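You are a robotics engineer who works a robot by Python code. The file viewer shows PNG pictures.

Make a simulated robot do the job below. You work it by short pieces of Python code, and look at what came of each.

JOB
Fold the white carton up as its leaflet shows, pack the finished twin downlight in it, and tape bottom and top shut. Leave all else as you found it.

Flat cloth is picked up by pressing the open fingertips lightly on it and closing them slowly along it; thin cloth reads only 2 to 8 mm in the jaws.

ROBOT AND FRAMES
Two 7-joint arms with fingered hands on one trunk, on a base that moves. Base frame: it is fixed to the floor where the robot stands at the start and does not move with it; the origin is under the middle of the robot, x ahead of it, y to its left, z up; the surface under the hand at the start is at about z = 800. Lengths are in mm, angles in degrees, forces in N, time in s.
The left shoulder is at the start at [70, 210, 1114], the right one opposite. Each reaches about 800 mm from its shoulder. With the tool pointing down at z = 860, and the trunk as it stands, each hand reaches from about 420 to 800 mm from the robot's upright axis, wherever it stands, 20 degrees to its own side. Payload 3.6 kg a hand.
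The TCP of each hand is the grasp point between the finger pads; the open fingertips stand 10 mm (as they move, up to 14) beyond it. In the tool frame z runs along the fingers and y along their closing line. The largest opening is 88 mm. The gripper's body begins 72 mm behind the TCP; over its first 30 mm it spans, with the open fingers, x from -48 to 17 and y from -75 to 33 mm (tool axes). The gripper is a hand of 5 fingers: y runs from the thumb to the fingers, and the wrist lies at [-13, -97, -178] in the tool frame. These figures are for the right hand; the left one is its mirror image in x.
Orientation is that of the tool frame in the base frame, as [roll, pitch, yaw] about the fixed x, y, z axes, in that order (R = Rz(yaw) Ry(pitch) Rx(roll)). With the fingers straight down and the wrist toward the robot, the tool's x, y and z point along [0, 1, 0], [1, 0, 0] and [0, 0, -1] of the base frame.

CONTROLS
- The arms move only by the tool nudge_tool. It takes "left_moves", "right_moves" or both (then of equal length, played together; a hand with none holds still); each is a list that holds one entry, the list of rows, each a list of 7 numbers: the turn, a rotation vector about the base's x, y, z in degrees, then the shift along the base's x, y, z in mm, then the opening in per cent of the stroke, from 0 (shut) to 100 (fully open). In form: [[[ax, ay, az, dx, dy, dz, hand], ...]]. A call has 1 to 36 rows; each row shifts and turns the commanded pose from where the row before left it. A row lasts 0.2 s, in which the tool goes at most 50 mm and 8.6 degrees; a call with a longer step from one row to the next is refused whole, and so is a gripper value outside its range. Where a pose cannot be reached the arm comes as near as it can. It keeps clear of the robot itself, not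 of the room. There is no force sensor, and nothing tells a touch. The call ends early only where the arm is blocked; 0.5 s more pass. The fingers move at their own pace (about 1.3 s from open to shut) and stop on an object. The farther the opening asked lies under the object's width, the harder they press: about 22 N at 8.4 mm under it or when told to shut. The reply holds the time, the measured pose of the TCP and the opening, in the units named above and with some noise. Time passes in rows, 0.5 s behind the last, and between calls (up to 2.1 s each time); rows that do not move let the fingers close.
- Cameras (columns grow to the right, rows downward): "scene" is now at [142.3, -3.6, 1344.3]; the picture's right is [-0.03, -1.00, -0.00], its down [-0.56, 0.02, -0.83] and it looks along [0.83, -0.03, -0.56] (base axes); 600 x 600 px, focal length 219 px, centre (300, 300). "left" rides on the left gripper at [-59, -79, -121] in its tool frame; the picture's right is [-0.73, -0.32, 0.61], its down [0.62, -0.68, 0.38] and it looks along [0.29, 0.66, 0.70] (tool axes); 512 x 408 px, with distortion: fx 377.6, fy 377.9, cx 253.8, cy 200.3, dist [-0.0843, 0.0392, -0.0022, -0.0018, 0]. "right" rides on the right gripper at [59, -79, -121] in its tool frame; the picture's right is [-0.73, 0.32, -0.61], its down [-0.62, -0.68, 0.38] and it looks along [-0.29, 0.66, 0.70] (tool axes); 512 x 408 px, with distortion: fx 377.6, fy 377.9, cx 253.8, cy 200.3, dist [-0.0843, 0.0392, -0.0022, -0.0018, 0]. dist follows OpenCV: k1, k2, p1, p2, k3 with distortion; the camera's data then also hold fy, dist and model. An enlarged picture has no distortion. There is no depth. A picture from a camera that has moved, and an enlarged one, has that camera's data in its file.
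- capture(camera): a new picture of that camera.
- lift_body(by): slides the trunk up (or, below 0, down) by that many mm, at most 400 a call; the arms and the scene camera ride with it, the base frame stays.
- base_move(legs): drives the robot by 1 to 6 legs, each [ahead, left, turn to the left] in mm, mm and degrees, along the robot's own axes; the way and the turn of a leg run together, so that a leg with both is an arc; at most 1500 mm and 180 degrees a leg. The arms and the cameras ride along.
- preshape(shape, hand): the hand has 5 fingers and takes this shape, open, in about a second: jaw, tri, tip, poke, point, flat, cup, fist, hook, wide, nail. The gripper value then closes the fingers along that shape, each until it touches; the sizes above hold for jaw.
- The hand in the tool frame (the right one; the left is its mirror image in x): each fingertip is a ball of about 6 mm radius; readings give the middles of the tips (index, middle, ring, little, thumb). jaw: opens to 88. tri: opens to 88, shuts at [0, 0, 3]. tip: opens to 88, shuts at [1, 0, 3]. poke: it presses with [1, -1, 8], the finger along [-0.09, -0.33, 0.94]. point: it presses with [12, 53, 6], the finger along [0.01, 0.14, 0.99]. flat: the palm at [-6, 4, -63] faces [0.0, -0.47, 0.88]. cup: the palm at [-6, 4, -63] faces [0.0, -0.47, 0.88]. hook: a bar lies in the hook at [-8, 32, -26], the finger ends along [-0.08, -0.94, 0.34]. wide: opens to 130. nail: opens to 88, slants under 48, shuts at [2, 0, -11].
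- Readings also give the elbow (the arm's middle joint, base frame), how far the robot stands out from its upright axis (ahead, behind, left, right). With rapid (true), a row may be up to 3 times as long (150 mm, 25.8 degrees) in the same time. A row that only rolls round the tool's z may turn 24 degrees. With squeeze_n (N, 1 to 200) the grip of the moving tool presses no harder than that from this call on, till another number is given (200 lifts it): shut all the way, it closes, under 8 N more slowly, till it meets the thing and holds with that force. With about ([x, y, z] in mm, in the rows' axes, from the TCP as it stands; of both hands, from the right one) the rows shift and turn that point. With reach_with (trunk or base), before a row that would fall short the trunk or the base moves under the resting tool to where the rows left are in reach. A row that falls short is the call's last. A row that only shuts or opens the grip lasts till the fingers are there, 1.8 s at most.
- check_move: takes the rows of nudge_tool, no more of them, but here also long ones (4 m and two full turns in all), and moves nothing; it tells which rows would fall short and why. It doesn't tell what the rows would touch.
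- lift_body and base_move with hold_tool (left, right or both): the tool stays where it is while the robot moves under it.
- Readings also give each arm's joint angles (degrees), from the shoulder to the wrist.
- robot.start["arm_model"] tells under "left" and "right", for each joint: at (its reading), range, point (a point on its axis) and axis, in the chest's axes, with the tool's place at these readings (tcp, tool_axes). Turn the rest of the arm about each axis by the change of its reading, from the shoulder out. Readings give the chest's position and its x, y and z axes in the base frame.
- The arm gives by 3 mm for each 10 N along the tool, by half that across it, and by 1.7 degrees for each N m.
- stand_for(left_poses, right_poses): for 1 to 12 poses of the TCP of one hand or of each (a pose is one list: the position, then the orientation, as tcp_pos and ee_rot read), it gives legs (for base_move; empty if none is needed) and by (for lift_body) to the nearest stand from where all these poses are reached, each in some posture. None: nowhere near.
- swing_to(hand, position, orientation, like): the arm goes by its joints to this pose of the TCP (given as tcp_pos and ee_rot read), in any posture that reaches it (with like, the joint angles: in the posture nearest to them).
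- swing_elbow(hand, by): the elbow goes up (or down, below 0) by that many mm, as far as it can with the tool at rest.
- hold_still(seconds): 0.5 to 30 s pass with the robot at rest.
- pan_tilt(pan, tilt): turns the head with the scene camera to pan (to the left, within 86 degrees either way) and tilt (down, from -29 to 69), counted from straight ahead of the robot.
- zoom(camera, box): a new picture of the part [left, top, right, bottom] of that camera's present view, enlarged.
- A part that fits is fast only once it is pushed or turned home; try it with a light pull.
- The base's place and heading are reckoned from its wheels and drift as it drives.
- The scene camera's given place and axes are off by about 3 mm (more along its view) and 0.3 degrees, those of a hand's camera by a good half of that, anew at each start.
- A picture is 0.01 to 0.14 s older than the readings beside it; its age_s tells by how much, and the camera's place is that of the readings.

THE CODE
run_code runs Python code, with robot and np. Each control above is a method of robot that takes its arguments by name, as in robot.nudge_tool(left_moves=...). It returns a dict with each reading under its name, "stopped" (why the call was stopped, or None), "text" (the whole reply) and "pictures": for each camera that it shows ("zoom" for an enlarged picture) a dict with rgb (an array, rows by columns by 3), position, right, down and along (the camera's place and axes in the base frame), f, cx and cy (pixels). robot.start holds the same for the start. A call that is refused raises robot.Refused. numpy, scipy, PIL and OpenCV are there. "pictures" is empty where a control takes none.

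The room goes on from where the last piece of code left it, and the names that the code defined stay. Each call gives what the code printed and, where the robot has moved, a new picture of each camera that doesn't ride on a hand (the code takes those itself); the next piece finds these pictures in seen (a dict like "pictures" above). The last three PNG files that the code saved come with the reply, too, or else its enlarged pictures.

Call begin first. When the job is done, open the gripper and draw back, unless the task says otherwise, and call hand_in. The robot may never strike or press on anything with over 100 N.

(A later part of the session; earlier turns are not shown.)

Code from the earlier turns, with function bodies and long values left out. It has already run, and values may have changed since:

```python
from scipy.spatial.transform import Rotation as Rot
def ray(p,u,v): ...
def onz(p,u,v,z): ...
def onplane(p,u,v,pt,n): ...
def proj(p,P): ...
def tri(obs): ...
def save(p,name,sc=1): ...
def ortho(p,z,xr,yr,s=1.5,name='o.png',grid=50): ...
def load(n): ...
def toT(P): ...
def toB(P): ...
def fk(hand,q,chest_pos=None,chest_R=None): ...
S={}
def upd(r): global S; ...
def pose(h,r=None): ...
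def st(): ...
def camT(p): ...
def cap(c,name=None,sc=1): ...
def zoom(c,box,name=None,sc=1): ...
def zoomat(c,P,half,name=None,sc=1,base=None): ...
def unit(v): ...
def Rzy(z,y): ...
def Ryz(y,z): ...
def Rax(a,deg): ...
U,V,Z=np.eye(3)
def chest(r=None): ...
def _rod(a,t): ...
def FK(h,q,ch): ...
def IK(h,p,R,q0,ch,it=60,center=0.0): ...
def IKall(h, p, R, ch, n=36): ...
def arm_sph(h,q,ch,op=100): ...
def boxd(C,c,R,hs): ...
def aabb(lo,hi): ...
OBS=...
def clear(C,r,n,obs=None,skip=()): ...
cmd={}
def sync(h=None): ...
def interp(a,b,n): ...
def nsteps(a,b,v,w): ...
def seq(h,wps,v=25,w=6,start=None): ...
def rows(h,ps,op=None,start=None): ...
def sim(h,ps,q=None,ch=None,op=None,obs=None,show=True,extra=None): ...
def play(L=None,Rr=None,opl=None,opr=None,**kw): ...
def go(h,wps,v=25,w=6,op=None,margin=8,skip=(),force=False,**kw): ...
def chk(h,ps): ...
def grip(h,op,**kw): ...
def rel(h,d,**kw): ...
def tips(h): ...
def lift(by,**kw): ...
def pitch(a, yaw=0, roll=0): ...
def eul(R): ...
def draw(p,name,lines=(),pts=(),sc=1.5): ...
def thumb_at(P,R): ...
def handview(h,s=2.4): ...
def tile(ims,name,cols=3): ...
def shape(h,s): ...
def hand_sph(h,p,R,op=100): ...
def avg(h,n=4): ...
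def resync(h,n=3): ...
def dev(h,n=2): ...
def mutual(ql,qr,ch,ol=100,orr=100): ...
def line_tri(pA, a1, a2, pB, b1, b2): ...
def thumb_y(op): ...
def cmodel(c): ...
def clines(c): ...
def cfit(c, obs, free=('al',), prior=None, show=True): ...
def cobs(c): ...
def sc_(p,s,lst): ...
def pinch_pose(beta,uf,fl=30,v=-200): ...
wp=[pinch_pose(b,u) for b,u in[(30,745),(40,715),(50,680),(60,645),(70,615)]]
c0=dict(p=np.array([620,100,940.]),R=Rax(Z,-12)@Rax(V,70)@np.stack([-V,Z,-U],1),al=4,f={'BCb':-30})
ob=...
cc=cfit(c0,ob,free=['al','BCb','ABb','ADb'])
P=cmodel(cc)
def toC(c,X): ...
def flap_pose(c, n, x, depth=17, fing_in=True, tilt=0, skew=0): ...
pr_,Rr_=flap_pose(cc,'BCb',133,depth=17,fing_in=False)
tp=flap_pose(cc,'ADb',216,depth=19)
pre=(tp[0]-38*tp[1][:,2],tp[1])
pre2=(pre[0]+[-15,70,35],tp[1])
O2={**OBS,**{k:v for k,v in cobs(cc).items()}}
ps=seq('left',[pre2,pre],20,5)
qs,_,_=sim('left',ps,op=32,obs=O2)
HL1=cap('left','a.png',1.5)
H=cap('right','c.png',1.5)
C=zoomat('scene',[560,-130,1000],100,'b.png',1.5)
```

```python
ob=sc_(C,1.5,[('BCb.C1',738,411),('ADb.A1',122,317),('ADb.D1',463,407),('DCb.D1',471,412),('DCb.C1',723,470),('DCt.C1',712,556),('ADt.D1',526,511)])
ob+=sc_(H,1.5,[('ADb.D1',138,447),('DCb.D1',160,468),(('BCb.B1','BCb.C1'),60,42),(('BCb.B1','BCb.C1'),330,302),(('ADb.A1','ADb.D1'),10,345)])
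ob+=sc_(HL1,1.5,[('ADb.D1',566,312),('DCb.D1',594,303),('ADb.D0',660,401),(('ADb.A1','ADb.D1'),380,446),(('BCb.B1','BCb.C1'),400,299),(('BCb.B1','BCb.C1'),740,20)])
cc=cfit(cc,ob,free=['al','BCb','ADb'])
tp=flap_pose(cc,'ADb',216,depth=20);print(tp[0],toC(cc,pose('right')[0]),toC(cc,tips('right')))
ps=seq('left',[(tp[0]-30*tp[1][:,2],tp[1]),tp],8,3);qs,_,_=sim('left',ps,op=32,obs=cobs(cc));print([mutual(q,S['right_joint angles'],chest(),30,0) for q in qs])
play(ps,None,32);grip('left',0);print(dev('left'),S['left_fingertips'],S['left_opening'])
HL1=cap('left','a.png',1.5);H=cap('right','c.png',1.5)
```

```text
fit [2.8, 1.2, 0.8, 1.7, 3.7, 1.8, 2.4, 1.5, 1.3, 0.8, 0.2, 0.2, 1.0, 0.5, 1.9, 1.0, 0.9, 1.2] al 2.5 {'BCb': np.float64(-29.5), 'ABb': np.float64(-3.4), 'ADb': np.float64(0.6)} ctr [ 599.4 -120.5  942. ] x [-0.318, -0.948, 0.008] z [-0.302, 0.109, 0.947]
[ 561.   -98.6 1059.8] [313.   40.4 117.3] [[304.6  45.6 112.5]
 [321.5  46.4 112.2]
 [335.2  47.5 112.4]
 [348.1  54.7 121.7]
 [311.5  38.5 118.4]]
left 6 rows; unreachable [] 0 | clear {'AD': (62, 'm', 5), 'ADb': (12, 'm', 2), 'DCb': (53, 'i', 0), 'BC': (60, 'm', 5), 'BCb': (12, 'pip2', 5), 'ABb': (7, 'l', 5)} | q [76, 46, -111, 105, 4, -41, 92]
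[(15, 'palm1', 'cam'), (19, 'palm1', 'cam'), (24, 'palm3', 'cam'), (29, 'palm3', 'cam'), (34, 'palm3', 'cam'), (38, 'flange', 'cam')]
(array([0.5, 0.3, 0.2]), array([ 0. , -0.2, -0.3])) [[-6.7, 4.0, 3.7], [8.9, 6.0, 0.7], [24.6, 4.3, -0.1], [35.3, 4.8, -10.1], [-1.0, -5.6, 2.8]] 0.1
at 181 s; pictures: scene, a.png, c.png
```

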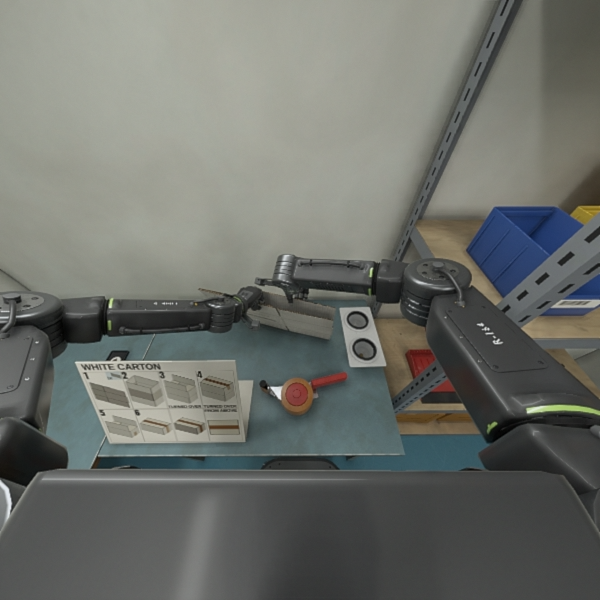

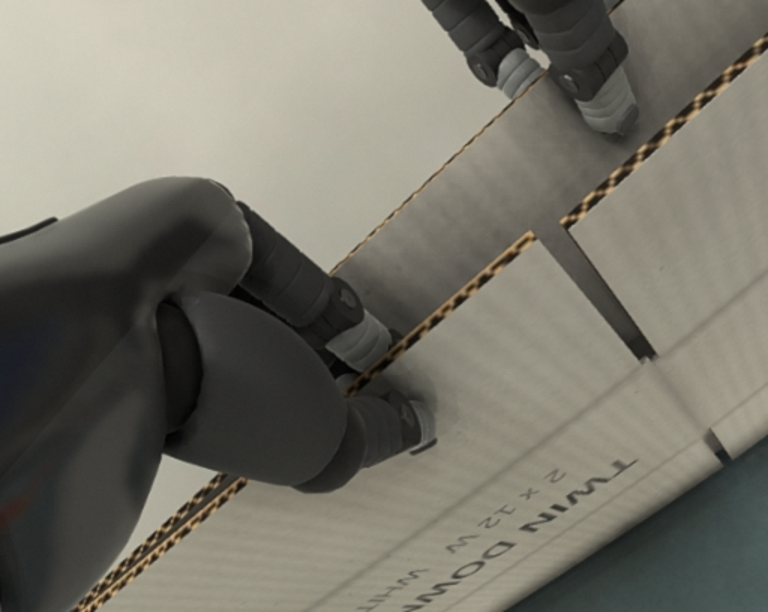

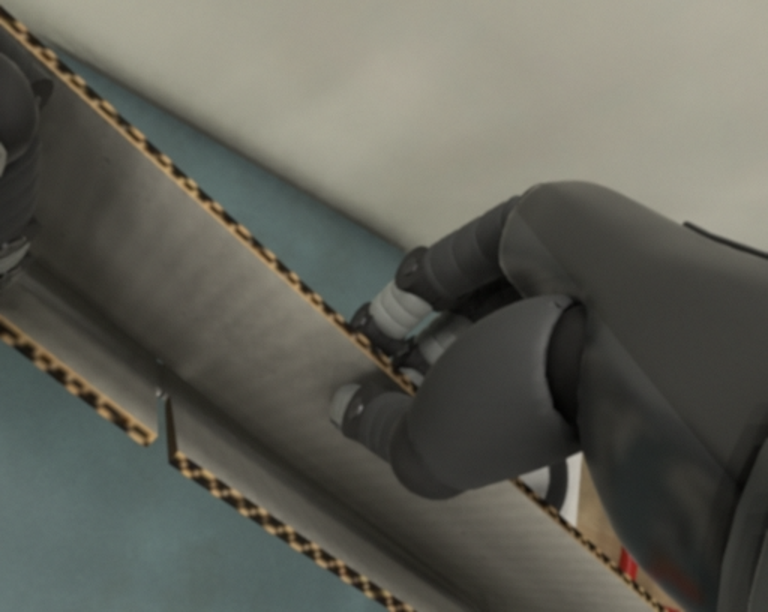

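```python
def fframe(c,n): return flap_pose(c,n,0,0)
def attach(c,n,ps):
    o,R=fframe(c,n);return R.T@(ps[0]-o),R.T@ps[1]
def held(c,n,g):
    o,R=fframe(c,n);return o+R@g[0],R@g[1]
def cstate(ctr,yaw,beta,al,f):
    c=dict(p=np.zeros(3),R=Rax(Z,yaw)@Rax(V,beta)@np.stack([-V,Z,-U],1),al=al,f=dict(f));c['p']=np.array(ctr,float)-cmodel(c)['ctr'];return c
def cinterp(a,b,n):
    ca,cb=cmodel(a)['ctr'],cmodel(b)['ctr'];rv=Rot.from_matrix(b['R']@a['R'].T).as_rotvec();out=[]
    for t in np.arange(1,n+1)/n:
        c=dict(p=np.zeros(3),R=Rot.from_rotvec(rv*t).as_matrix()@a['R'],al=a['al']+(b['al']-a['al'])*t,f={k:a['f'].get(k,0)*(1-t)+b['f'].get(k,0)*t for k in set(a['f'])|set(b['f'])})
        c['p']=ca+(cb-ca)*t-cmodel(c)['ctr'];out.append(c)
    return out
def cclear(cs,skip=()):
    best={}
    for i,c in enumerate(cs):
        pts=np.vstack([np.linspace(l[j],l[j+1],8) for l in clines(c) for j in range(len(l)-1)])
        for k,v in clear(pts,np.full(len(pts),1.5),['c']*len(pts),skip=skip).items():
            if k not in best or v[0]<best[k][0]: best[k]=(v[0],i)
    return {k:v for k,v in best.items() if v[0]<60}
def sim2(L,Rr,ol=0,orr=0,obs=None):
    ql,_,_=sim('left',L,op=ol,obs=obs);qr,_,_=sim('right',Rr,op=orr,obs=obs);m=[mutual(a,b,chest(),ol,orr) for a,b in zip(ql,qr)];i=int(np.argmin([x[0] for x in m]));print('mutual',m[i],i)
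gL=attach(cc,'ADb',cmd['left']);gR=attach(cc,'BCb',cmd['right'])
c1=cstate([590,-130,965],-20,75,12,{'BCb':-29,'ADb':-8});c2=cstate([585,-145,972],-24,80,35,{'BCb':-25,'ADb':-10})
c3=cstate([595,-175,972],-33,86,90,{'BCb':-15,'ADb':-10});c4=cstate([600,-180,972],-40,86,125,{'BCb':-15,'ADb':-10})
cs=cinterp(cc,c1,8)+cinterp(c1,c2,10);cs2=cinterp(c2,c3,20)+cinterp(c3,c4,12)
print(cclear(cs+cs2))
sim2([held(c,'ADb',gL) for c in cs+cs2],[held(c,'BCb',gR) for c in cs+cs2])
play([held(c,'ADb',gL) for c in cs],[held(c,'BCb',gR) for c in cs]);st()
HL1=cap('left','a.png',1.5);H=cap('right','c.png',1.5);C=zoomat('scene',[560,-140,1000],100);draw(C,'b.png',clines(c2))
```

```text
{'table': (2, 0), 'wall': (23, 49), 'roll': (37, 46), 'handle': (25, 49), 'dl': (24, 17), 'roll2': (42, 36)}
left 50 rows; unreachable [] 0 | clear {} | q [83, 37, -115, 123, 12, -47, 83]
right 50 rows; unreachable [(40, 6, 0), (41, 12, 0), (42, 18, 1)] 10 | clear {} | q [71, -22, -125, 3, 99, -68, 53]
mutual (-1, 'k1', 'fa3') 48
left T [ 507.6 -118.5 1084.3] y [0.86, -0.38, 0.35] z [0.31, -0.14, -0.94] open 0.1 jaw q [78, 51, -112, 120, 0, -46, 91] elb [ 276.9  202.3 1341.8]
right T [ 607.  -232.2 1103.7] y [0.92, -0.3, -0.25] z [-0.23, 0.09, -0.97] open 6.8 jaw q [84, 9, -99, 66, 66, -73, 82] elb [ 372.9 -458.  1361.1]
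base T [  -1.9 -229. ] 0.1 chest z 1399.1 t 185.4
at 185 s; pictures: scene, a.png, c.png, b.png
```

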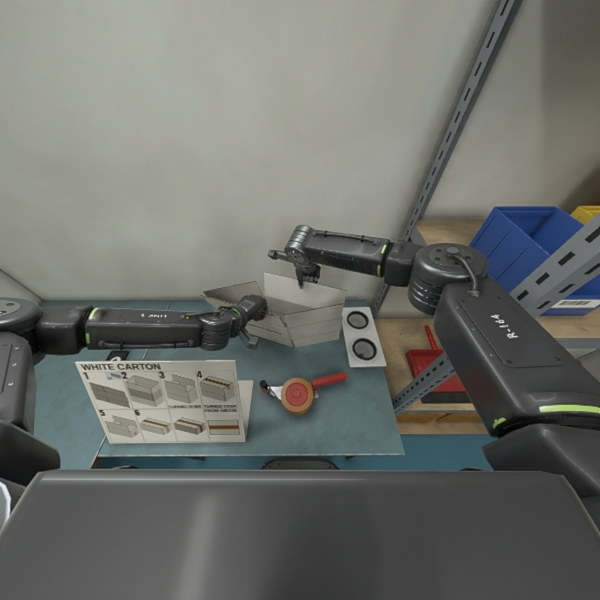

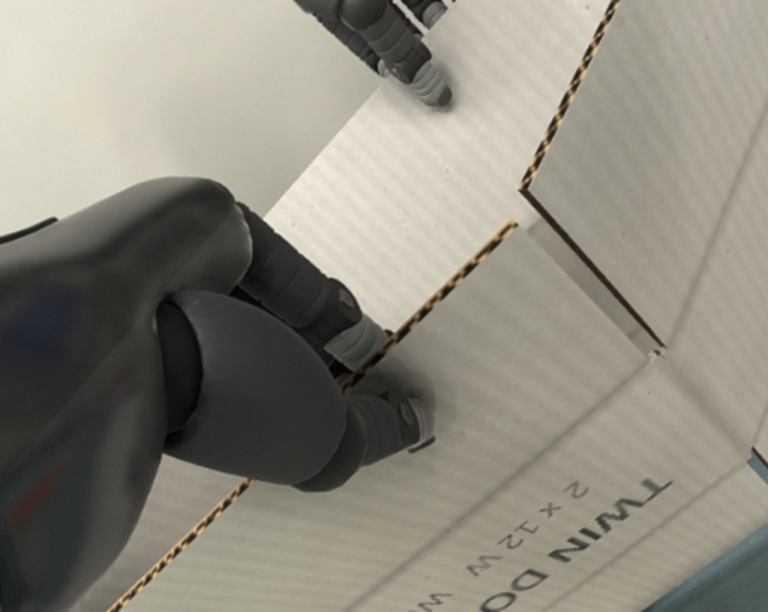

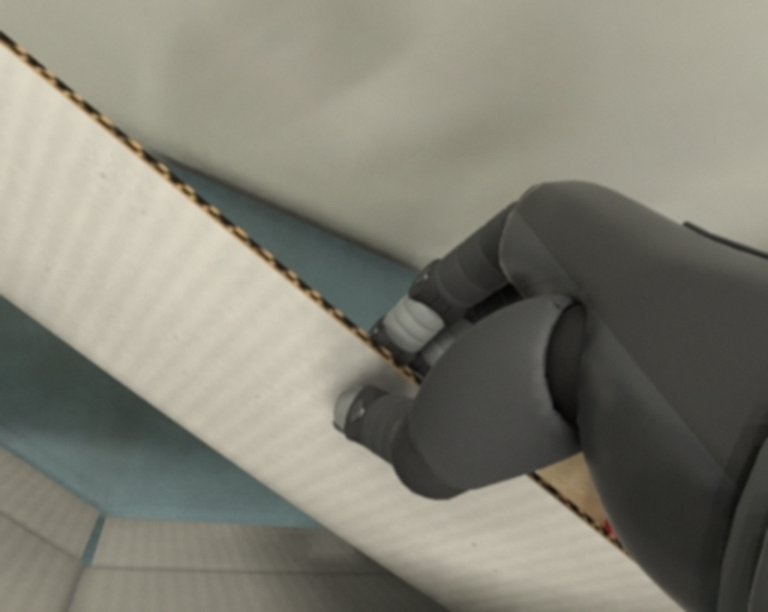

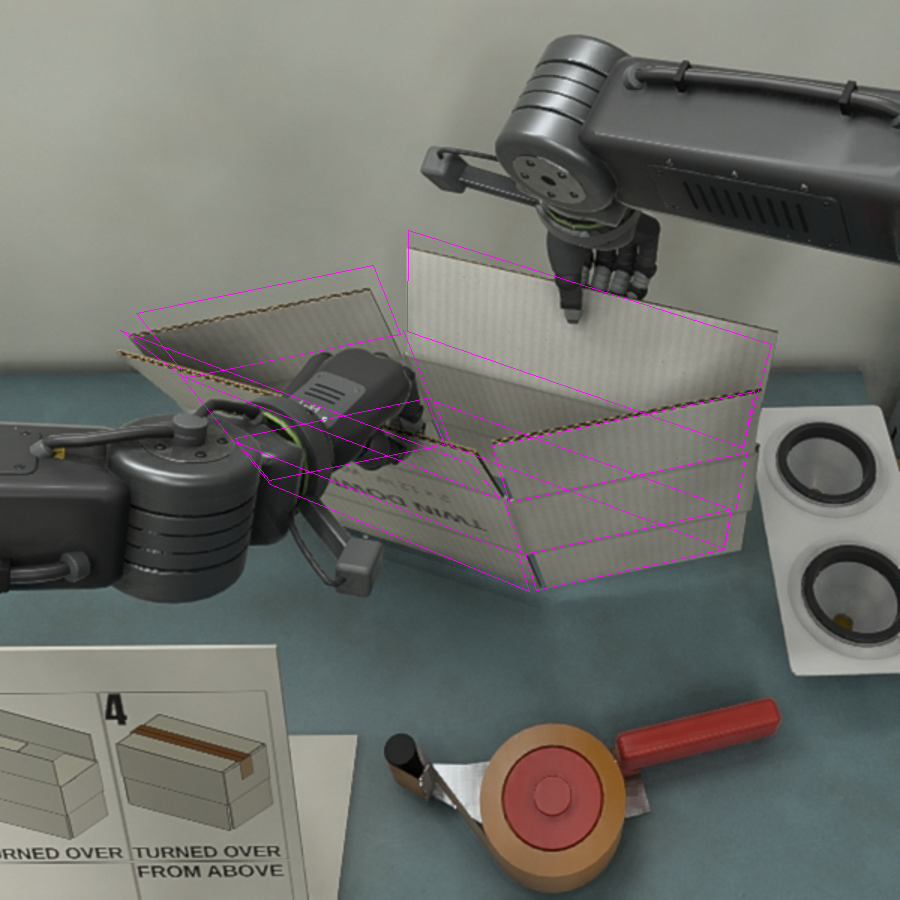

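```python
for (ct3,y3,ct4,y4,b,fr,fl) in [([570,-200,1000],-35,[570,-215,1010],-48,80,-12,-15),([575,-195,990],-38,[585,-205,990],-55,80,-10,-15),([560,-215,1020],-35,[565,-230,1040],-55,78,-8,-15)]:
    c3=cstate(ct3,y3,b,90,{'BCb':fr,'ADb':fl});c4=cstate(ct4,y4,b,125,{'BCb':fr,'ADb':fl})
    cs2=cinterp(c2,c3,20)+cinterp(c3,c4,12);print(cclear(cs2))
    sim2([held(c,'ADb',gL) for c in cs2],[held(c,'BCb',gR) for c in cs2])
```

```text
{'table': (19, 0), 'wall': (35, 31), 'roll': (38, 22), 'handle': (4, 28), 'dl': (12, 12), 'roll2': (46, 30)}
left 32 rows; unreachable [] 0 | clear {} | q [78, 45, -115, 133, -8, -44, 86]
right 32 rows; unreachable [] 0 | clear {} | q [91, -7, -112, 46, 70, -80, 101]
mutual (95, 'k1', 'cam') 0
{'table': (19, 0), 'wall': (15, 31), 'roll': (15, 30), 'handle': (1, 31), 'dl': (15, 11), 'roll2': (25, 31)}
left 32 rows; unreachable [] 0 | clear {} | q [79, 51, -117, 126, -12, -26, 86]
right 32 rows; unreachable [] 0 | clear {} | q [85, -18, -113, 24, 69, -80, 97]
mutual (95, 'k1', 'cam') 0
{'table': (20, 0), 'wall': (32, 31), 'roll': (41, 27), 'handle': (22, 23), 'dl': (-3, 17), 'roll2': (46, 30)}
left 32 rows; unreachable [] 0 | clear {} | q [83, 51, -116, 135, -7, -33, 84]
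right 32 rows; unreachable [] 0 | clear {} | q [103, -10, -129, 53, 86, -80, 112]
mutual (95, 'k1', 'cam') 0
at 185 s; pictures: none, as the robot has not moved
```

```python
c2b=cstate([580,-150,1030],-26,76,45,{'BCb':-20,'ADb':-12})
c3=cstate([565,-195,1055],-35,75,90,{'BCb':-10,'ADb':-15});c4=cstate([570,-205,1060],-46,75,125,{'BCb':-8,'ADb':-15})
cs=cinterp(c2,c2b,8)+cinterp(c2b,c3,16);cs2=cinterp(c3,c4,12);print(cclear(cs+cs2))
sim2([held(c,'ADb',gL) for c in cs+cs2],[held(c,'BCb',gR) for c in cs+cs2])
print(chk('right',[held(c,'BCb',gR) for c in cs+cs2])[:100])
play([held(c,'ADb',gL) for c in cs],[held(c,'BCb',gR) for c in cs]);st()
HL1=cap('left','a.png',1.5);H=cap('right','c.png',1.5);C=zoomat('scene',[540,-190,1080],115);draw(C,'b.png',clines(c3))
```

```text
{'table': (25, 0), 'wall': (29, 35), 'handle': (52, 30), 'dl': (20, 6)}
left 36 rows; unreachable [] 0 | clear {} | q [79, 50, -113, 140, -11, -47, 87]
right 36 rows; unreachable [] 0 | clear {} | q [103, -13, -126, 52, 81, -80, 107]
mutual (92, 'k1', 'cam') 0
every row is in reach
right fingertips at the last pose, as now bent (base frame): [[669.0, -91.0, 1
left T [ 411.9 -182.5 1146.5] y [0.71, -0.49, 0.5] z [0.41, -0.28, -0.87] open 0.1 jaw q [75, 52, -111, 141, -13, -58, 90] elb [ 270.6  207.3 1331.9]
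right T [ 615.  -229.  1202.1] y [0.87, -0.48, 0.09] z [0.07, -0.06, -1.0] open 7.4 jaw q [107, 1, -121, 76, 73, -76, 108] elb [ 366.5 -419.3 1475. ]
base T [  -1.9 -229. ] 0.1 chest z 1398.1 t 190.9
at 191 s; pictures: scene, a.png, c.png, b.png
```

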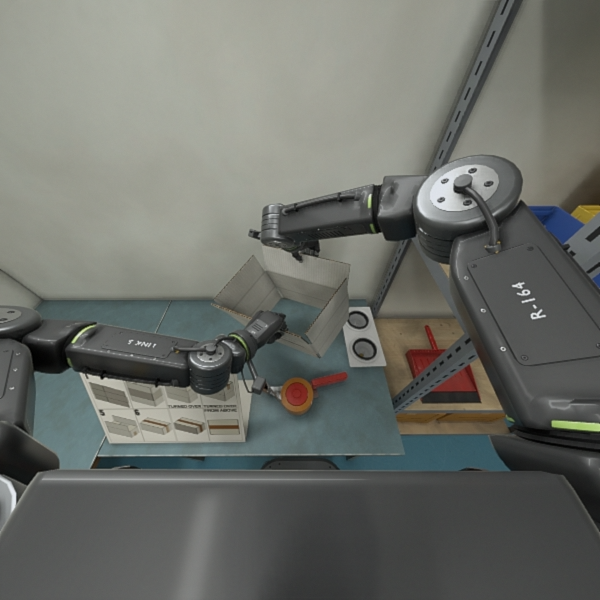

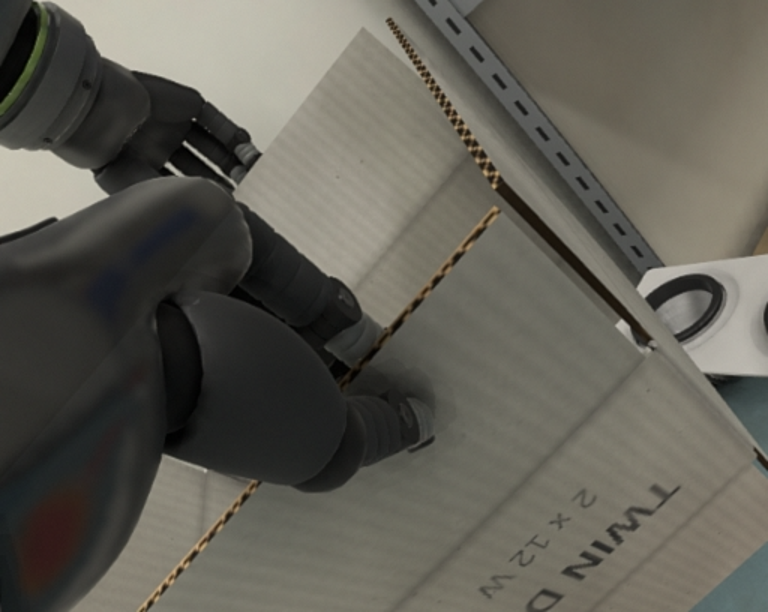

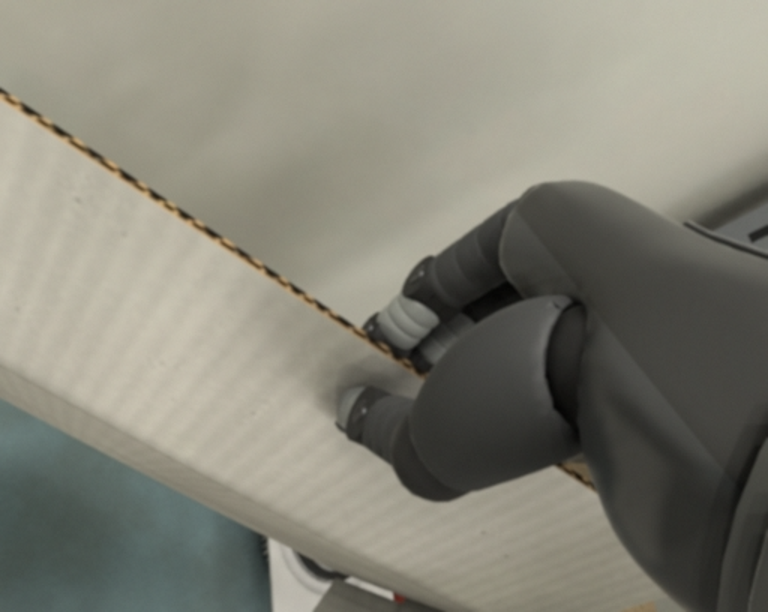

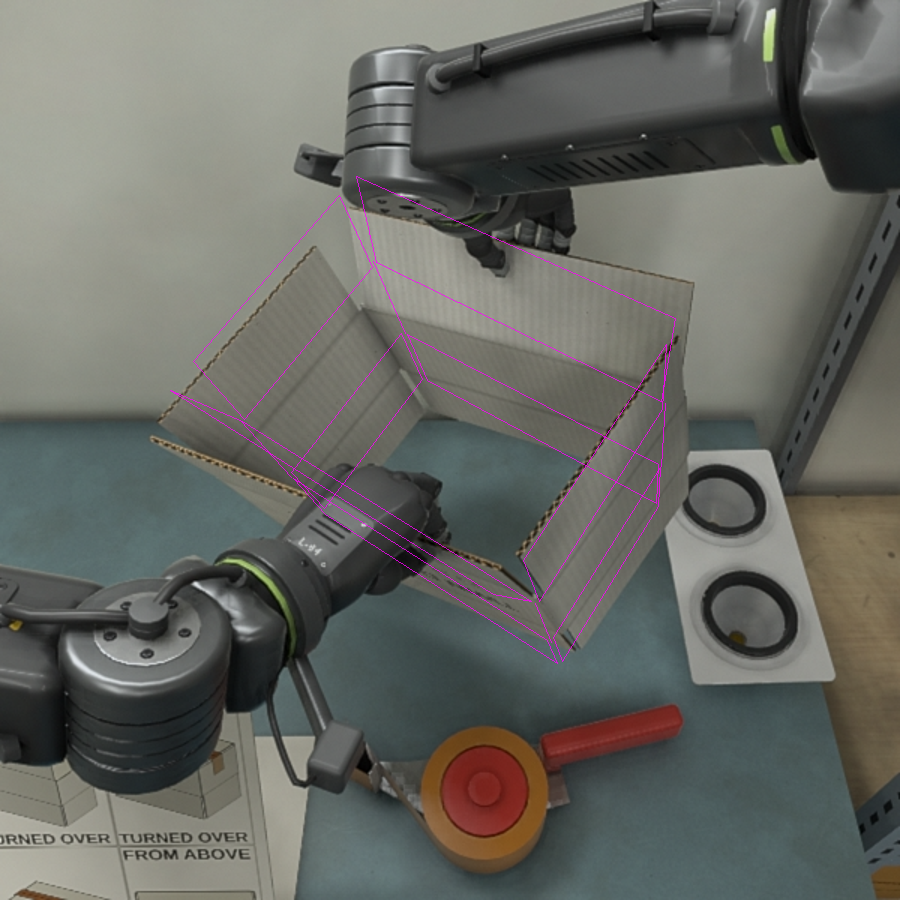

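```python
ob=sc_(C,1.5,[('BCb.C1',694,284),('BCb.B1',350,207),('ADb.A1',151,438),('ABb.A1',160,420),('ABb.B1',315,247),('ADb.D1',500,567),('DCb.D1',519,555),('DCb.C1',677,336),('DCt.D1',581,648),('BCt.B1',428,413),('BCb.B0',362,307)])
ob+=sc_(HL1,1.5,[('ADb.D1',497,209),('DCb.D1',496,186),('DCb.C1',389,20),('BCb.C1',363,27),('ADb.D0',640,353),(('ADb.A1','ADb.D1'),150,597)])
ob+=sc_(H,1.5,[(('BCb.B1','BCb.C1'),20,105),(('BCb.B1','BCb.C1'),330,312)])
cc=cfit(c3,ob,free=['al','BCb','ADb','ABb','DCb'])
print(attach(cc,'ADb',pose('left'))[0],gL[0],attach(cc,'BCb',pose('right'))[0],gR[0])
print(np.degrees(Rot.from_matrix(attach(cc,'ADb',pose('left'))[1]).as_rotvec()),np.degrees(Rot.from_matrix(attach(cc,'BCb',pose('right'))[1]).as_rotvec()))
play([held(c,'ADb',gL) for c in cs2],[held(c,'BCb',gR) for c in cs2]);st()
HL1=cap('left','a.png',1.5);H=cap('right','c.png',1.5);C=zoomat('scene',[540,-190,1080],115);draw(C,'b.png',clines(c4))
```

```text
fit [0.8, 2.5, 3.0, 1.0, 0.4, 0.3, 1.5, 0.5, 0.8, 2.7, 1.4, 0.8, 0.9, 1.1, 3.0, 1.1, 0.7, 0.7, 0.1] al 76.4 {'BCb': np.float64(-27.2), 'ADb': np.float64(-6.2), 'ABb': np.float64(1.2), 'DCb': np.float64(-0.8)} ctr [ 548.3 -194.7 1051.6] x [-0.442, -0.891, 0.102] z [-0.228, 0.222, 0.948]
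[-215.9   -2.1   21.1] [-216.   -0.   20.] [132.2   0.8  18.2] [134.9   2.3  19.7]
[-5.6  1.6 10.1] [   7.4   22.6 -175.7]
left T [ 394.1 -209.6 1157. ] y [0.6, -0.62, 0.5] z [0.35, -0.36, -0.87] open 0.1 jaw q [79, 51, -113, 140, -10, -47, 88] elb [ 277.   202.  1347.2]
right T [ 637.7 -201.6 1202.6] y [0.76, -0.64, 0.13] z [0.08, -0.1, -0.99] open 7.3 jaw q [104, -12, -124, 54, 80, -81, 107] elb [ 360.5 -352.4 1451.8]
base T [  -1.9 -229. ] 0.1 chest z 1396.4 t 194.0
at 194 s; pictures: scene, a.png, c.png, b.png
```

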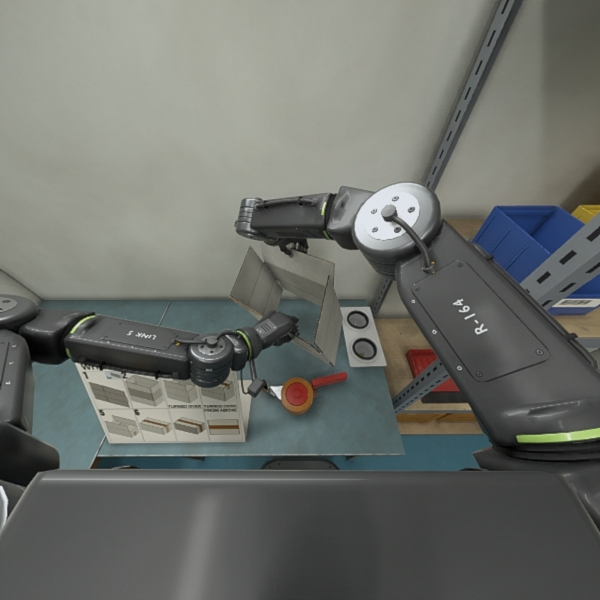

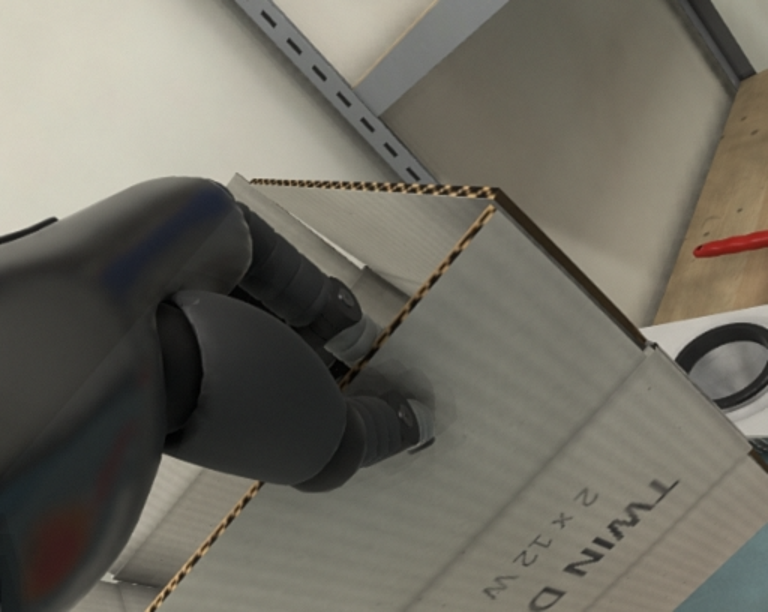

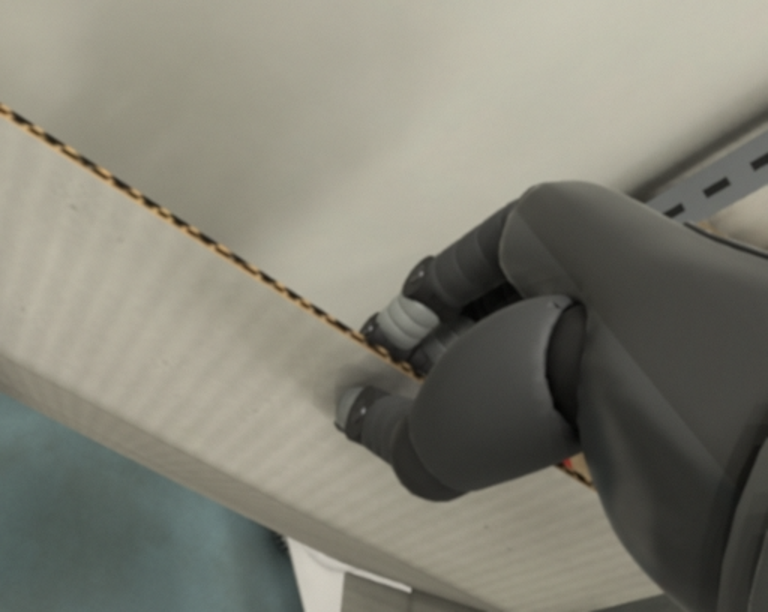

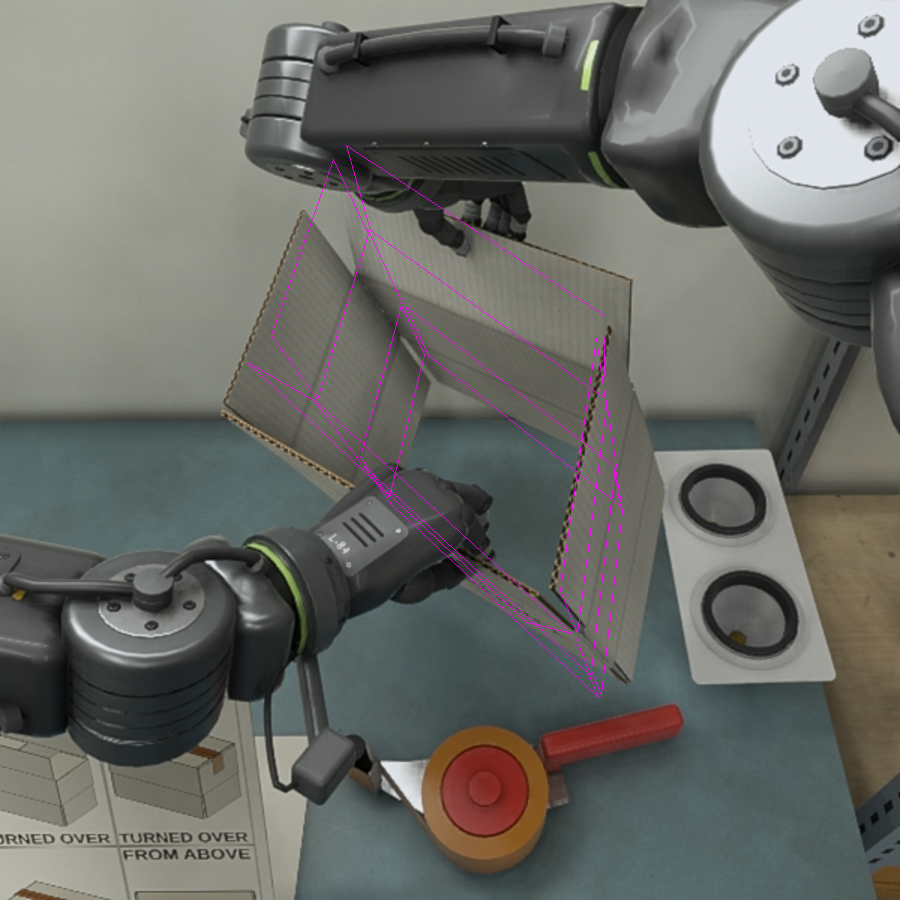

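```python
ob=sc_(C,1.5,[('BCb.C1',631,280),('ADb.A1',223,413),('ABb.A1',225,403),('ABb.B1',303,211),('ADb.D1',540,595),('DCb.D1',554,588),('DCb.C1',610,326),('DCt.D1',630,680),('BCt.B1',438,382)])
ob+=sc_(HL1,1.5,[('ADb.D1',494,207),('DCb.D1',496,191),('DCb.C1',251,181),('BCb.C1',237,173),('ADb.D0',642,348),(('ADb.A1','ADb.D1'),155,603)])
ob+=sc_(H,1.5,[(('BCb.B1','BCb.C1'),20,120),(('BCb.B1','BCb.C1'),330,316)])
cc=cfit(c4,ob,free=['al','BCb','ADb','ABb','DCb'])
def relrot(c):
    print('L',np.degrees(Rot.from_matrix(attach(c,'ADb',pose('left'))[1]).as_rotvec()),'R',np.degrees(Rot.from_matrix(attach(c,'BCb',pose('right'))[1]@Rax(Z,180)).as_rotvec()))
relrot(cc)
c5=cstate([565,-195,1055],-36,76,92,{'BCb':-14,'ADb':-10})
cs=cinterp(c4,c5,12)
play([held(c,'ADb',gL) for c in cs],[held(c,'BCb',gR) for c in cs]);st()
HL1=cap('left','a.png',1.5);H=cap('right','c.png',1.5);C=zoomat('scene',[540,-190,1080],115);draw(C,'b.png',clines(c5))
```

```text
fit [1.2, 3.2, 1.5, 1.1, 1.3, 0.4, 1.4, 3.4, 1.2, 0.3, 0.7, 1.5, 2.1, 1.3, 0.3, 0.4, 1.4] al 109.9 {'BCb': np.float64(-25.0), 'ADb': np.float64(-2.6), 'ABb': np.float64(0.8), 'DCb': np.float64(-1.5)} ctr [ 554.4 -206.5 1056.8] x [-0.597, -0.793, 0.124] z [-0.208, 0.302, 0.93]
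L [-6.5  2.2 11.3] R [11.5 -5.7  3.2]
left T [ 414.8 -187.5 1151.7] y [0.74, -0.54, 0.41] z [0.33, -0.24, -0.91] open 0.1 jaw q [81, 49, -112, 140, -1, -57, 87] elb [ 289.2  195.3 1354.7]
right T [ 623.2 -233.2 1200.6] y [0.86, -0.51, 0.01] z [0.01, -0.01, -1.0] open 7.2 jaw q [106, 1, -120, 71, 77, -74, 104] elb [ 368.6 -420.8 1472.8]
base T [  -1.9 -229. ] 0.1 chest z 1401.3 t 197.8
at 198 s; pictures: scene, a.png, c.png, b.png
```

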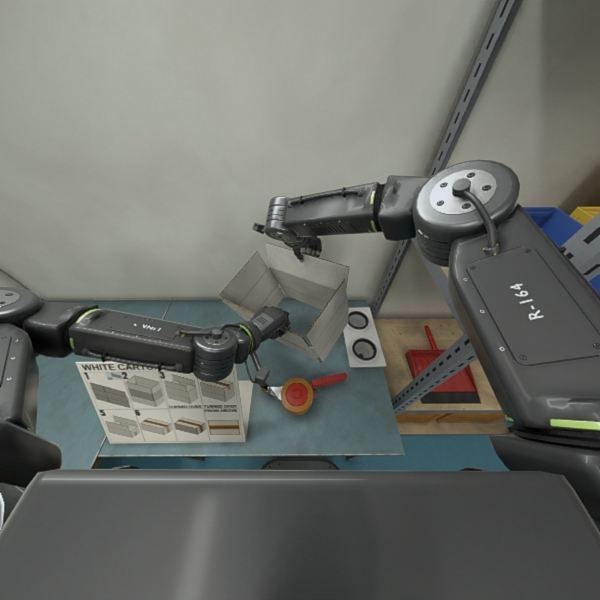

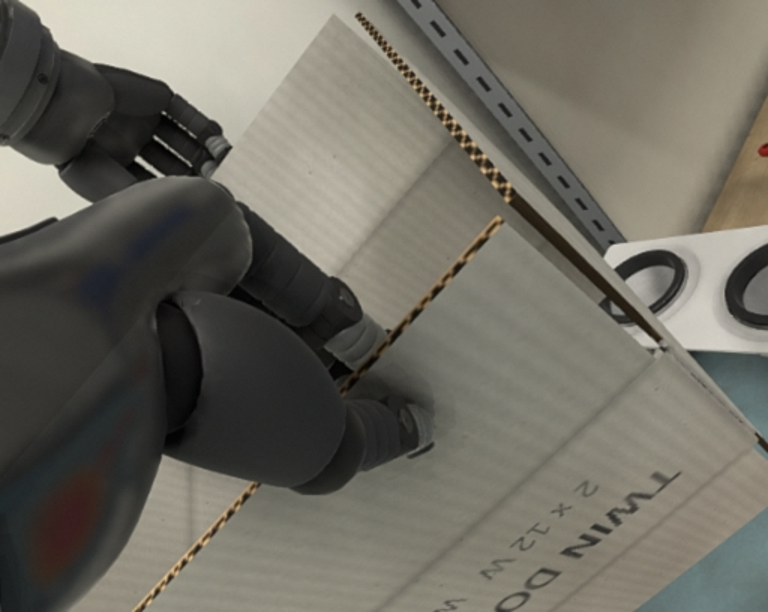

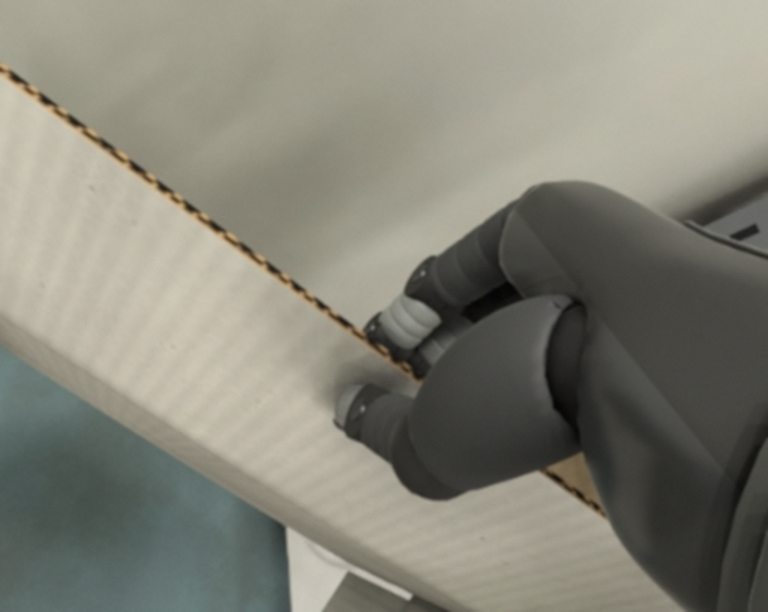

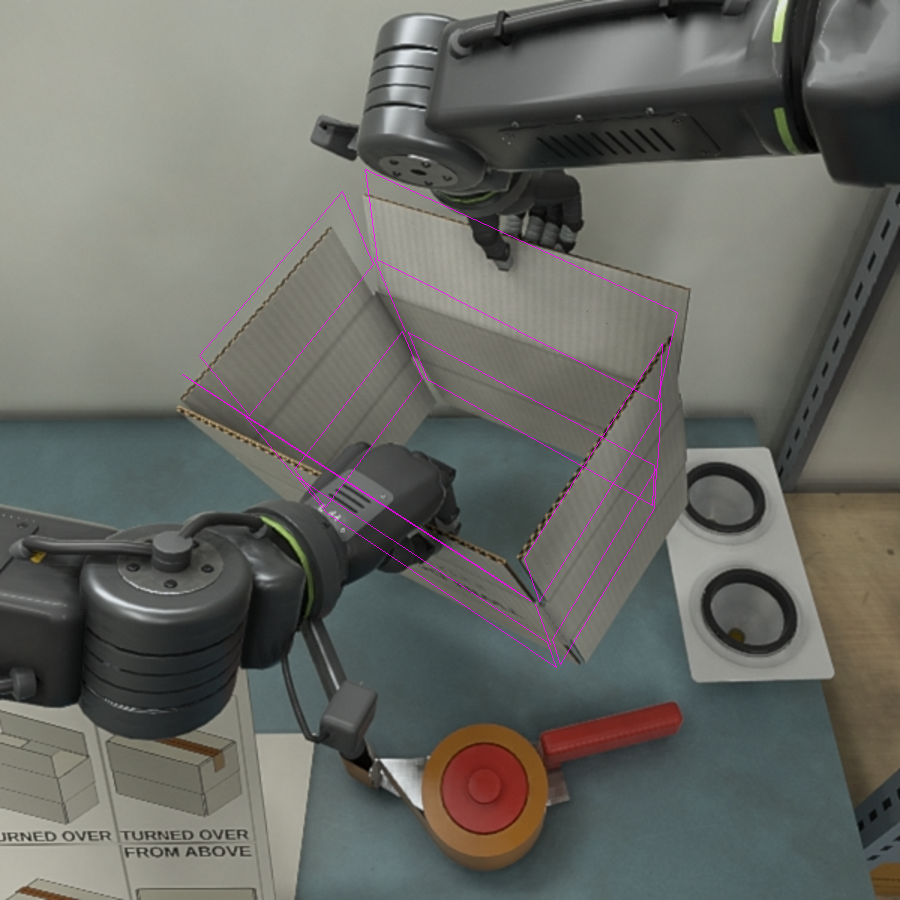

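```python
ob=sc_(C,1.5,[('BCb.C1',690,289),('BCb.B1',364,194),('ADb.A1',178,408),('ABb.A1',182,400),('ABb.B1',331,228),('ADb.D1',504,561),('DCb.D1',519,560),('DCb.C1',671,338),('DCt.D1',584,661),('BCt.B1',441,401)])
ob+=sc_(HL1,1.5,[('ADb.D1',502,218),('DCb.D1',509,201),('DCb.C1',358,14),('BCb.C1',336,14),('ADb.D0',649,350),(('ADb.A1','ADb.D1'),142,603)])
ob+=sc_(H,1.5,[(('BCb.B1','BCb.C1'),20,83),(('BCb.B1','BCb.C1'),330,310)])
cc=cfit(c5,ob,free=['al','BCb','ADb','ABb','DCb']);relrot(cc)
gL2=attach(cc,'ADb',cmd['left']);gR2=attach(cc,'BCb',cmd['right'])
c6=cstate([580,-180,1010],-25,88,cc['al'],cc['f']);c7=cstate([585,-175,800+145.5+2],-25,90,cc['al'],cc['f'])
cs=cinterp(cc,c6,10)+cinterp(c6,c7,10);print(cclear(cs))
sim2([held(c,'ADb',gL2) for c in cs],[held(c,'BCb',gR2) for c in cs]);print(chk('right',[held(c,'BCb',gR2) for c in cs])[:200])
```

```text
fit [0.6, 2.0, 2.9, 0.7, 0.9, 1.3, 0.8, 0.8, 2.2, 1.6, 0.4, 0.8, 0.8, 0.8, 1.0, 0.6, 0.4, 0.8] al 83.6 {'BCb': np.float64(-25.6), 'ADb': np.float64(-2.3), 'ABb': np.float64(1.5), 'DCb': np.float64(-0.8)} ctr [ 552.  -200.6 1052.2] x [-0.521, -0.848, 0.096] z [-0.201, 0.232, 0.952]
L [-4.5  3.7  6.2] R [ 9.3 -5.  -1.2]
{'table': (0, 19), 'wall': (55, 19), 'roll': (51, 8), 'handle': (51, 11), 'dl': (20, 5), 'roll2': (45, 11)}
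left 20 rows; unreachable [] 0 | clear {} | q [83, 32, -114, 117, 23, -55, 80]
right 20 rows; unreachable [(15, 5, 0), (16, 9, 0), (17, 15, 1)] 5 | clear {} | q [85, -6, -126, 32, 101, -53, 69]
mutual (81, 'wrist', 'fa1') 14
right hand would fall short: row 16, 18, 19, 20 (row 16: the arm is stretched; short by 7.0 mm and 0.0 degrees; the last pose is in reach with the trunk moved by -100.0 mm; with reach_with the robot l
at 198 s; pictures: scene
```

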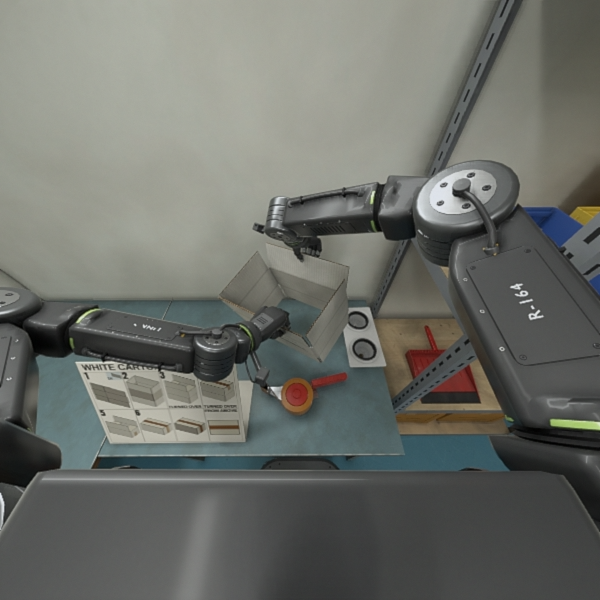

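```python
f6=dict(cc['f']);f6['BCb']=-12;f7=dict(f6);f7['BCb']=-2
c6=cstate([572,-180,1020],-25,86,cc['al'],f6);c7=cstate([575,-178,800+145.5+8],-25,90,cc['al'],f7)
cs=cinterp(cc,c6,10)+cinterp(c6,c7,10);print(cclear(cs))
sim2([held(c,'ADb',gL2) for c in cs],[held(c,'BCb',gR2) for c in cs]);t=chk('right',[held(c,'BCb',gR2) for c in cs]);print(t[:200])
if 'short' not in t:
    play([held(c,'ADb',gL2) for c in cs],[held(c,'BCb',gR2) for c in cs]);st()
    HL1=cap('left','a.png',1.5);H=cap('right','c.png',1.5);C=zoomat('scene',[560,-180,1000],100);draw(C,'b.png',clines(c7))
```

```text
{'table': (6, 19), 'roll': (41, 19), 'handle': (42, 18), 'dl': (24, 5), 'roll2': (35, 19)}
left 20 rows; unreachable [] 0 | clear {} | q [83, 33, -114, 119, 23, -58, 81]
right 20 rows; unreachable [] 0 | clear {} | q [91, -4, -129, 60, 59, -58, 112]
mutual (33, 'k2', 'wrist') 19
every row is in reach
right fingertips at the last pose, as now bent (base frame): [[690.0, -101.0, 1080.0], [687.0, -115.0, 1078.0], [684.0, -129.0, 1078.0], [681.0, -142.0, 1088.0], [680.0, -104.0, 
 off right [ 0.4 -2.8  0.4] [ 0.  -0.1 -0.2]
left T [ 462.2 -204.6 1078. ] y [0.85, -0.52, 0.12] z [0.13, -0.0, -0.99] open 0.1 jaw q [82, 33, -114, 119, 22, -58, 81] elb [ 338.9  123.3 1360.1]
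right T [ 655.  -222.  1080.1] y [0.9, -0.41, 0.13] z [0.15, 0.02, -0.99] open 7.7 jaw q [86, 0, -119, 62, 50, -64, 109] elb [ 374.2 -412.2 1371.2]
base T [  -1.9 -229. ] 0.1 chest z 1406.1 t 202.4
at 202 s; pictures: scene, a.png, c.png, b.png
```

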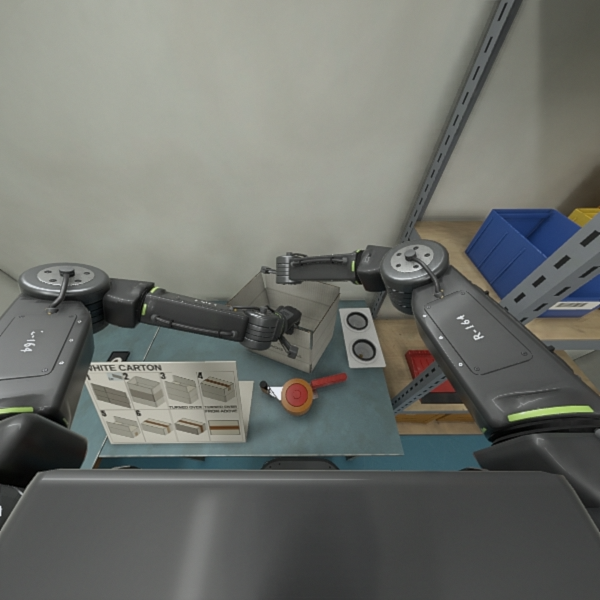

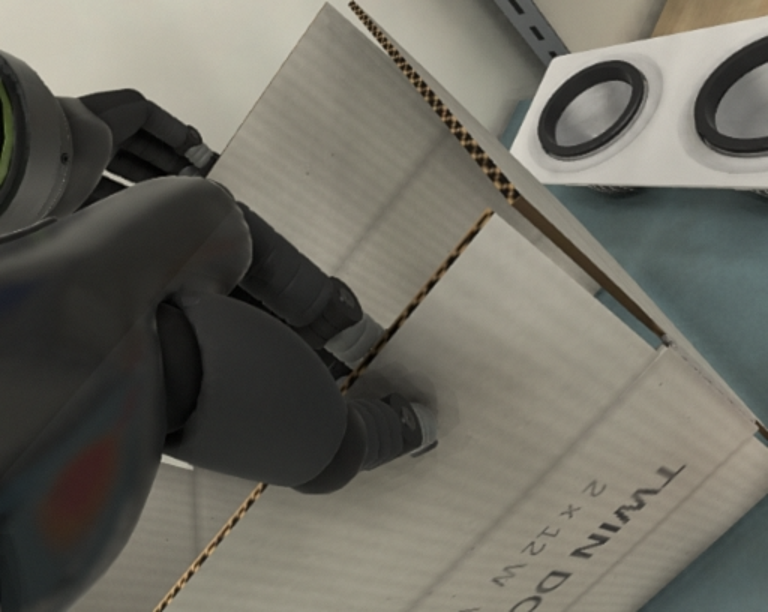

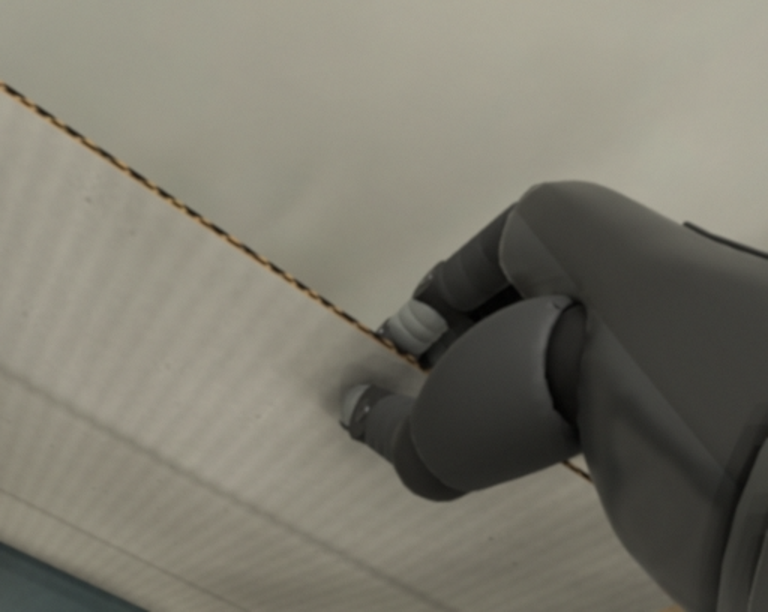

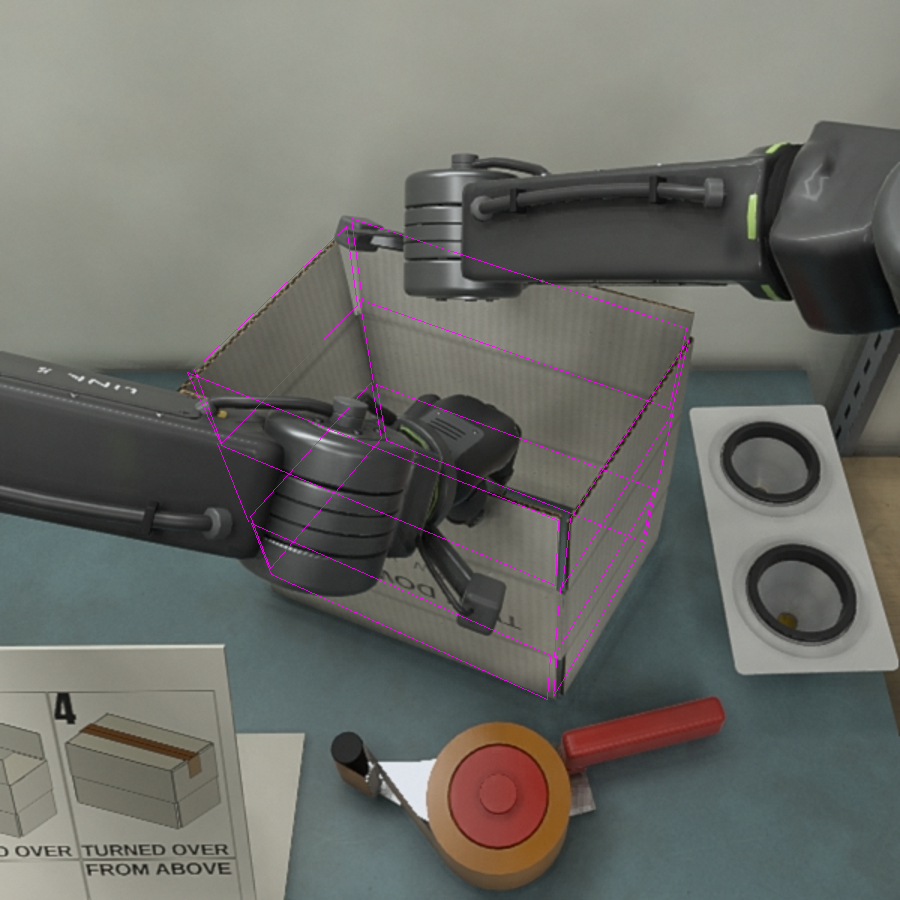

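```python
dz=np.array([0,0,-7.])
play(seq('left',[(cmd['left'][0]+dz,None)],3),seq('right',[(cmd['right'][0]+dz,None)],3))
play([cmd['left']]*8,None,[10,20,30,40,50,60,70,70]);upd(robot.hold_still(seconds=2))
HL1=cap('left','a.png',1.5);H=cap('right','c.png',1.5);C=zoomat('scene',[560,-180,1000],100);draw(C,'b.png',clines(c7))
```

```text
off left [-0.1 -1.8  2.4] [-0.2 -0.  -0.1]
 off right [-2.3 -1.6  2.6] [ 0.1 -0.  -0. ]
at 211 s; pictures: scene, a.png, c.png, b.png
```

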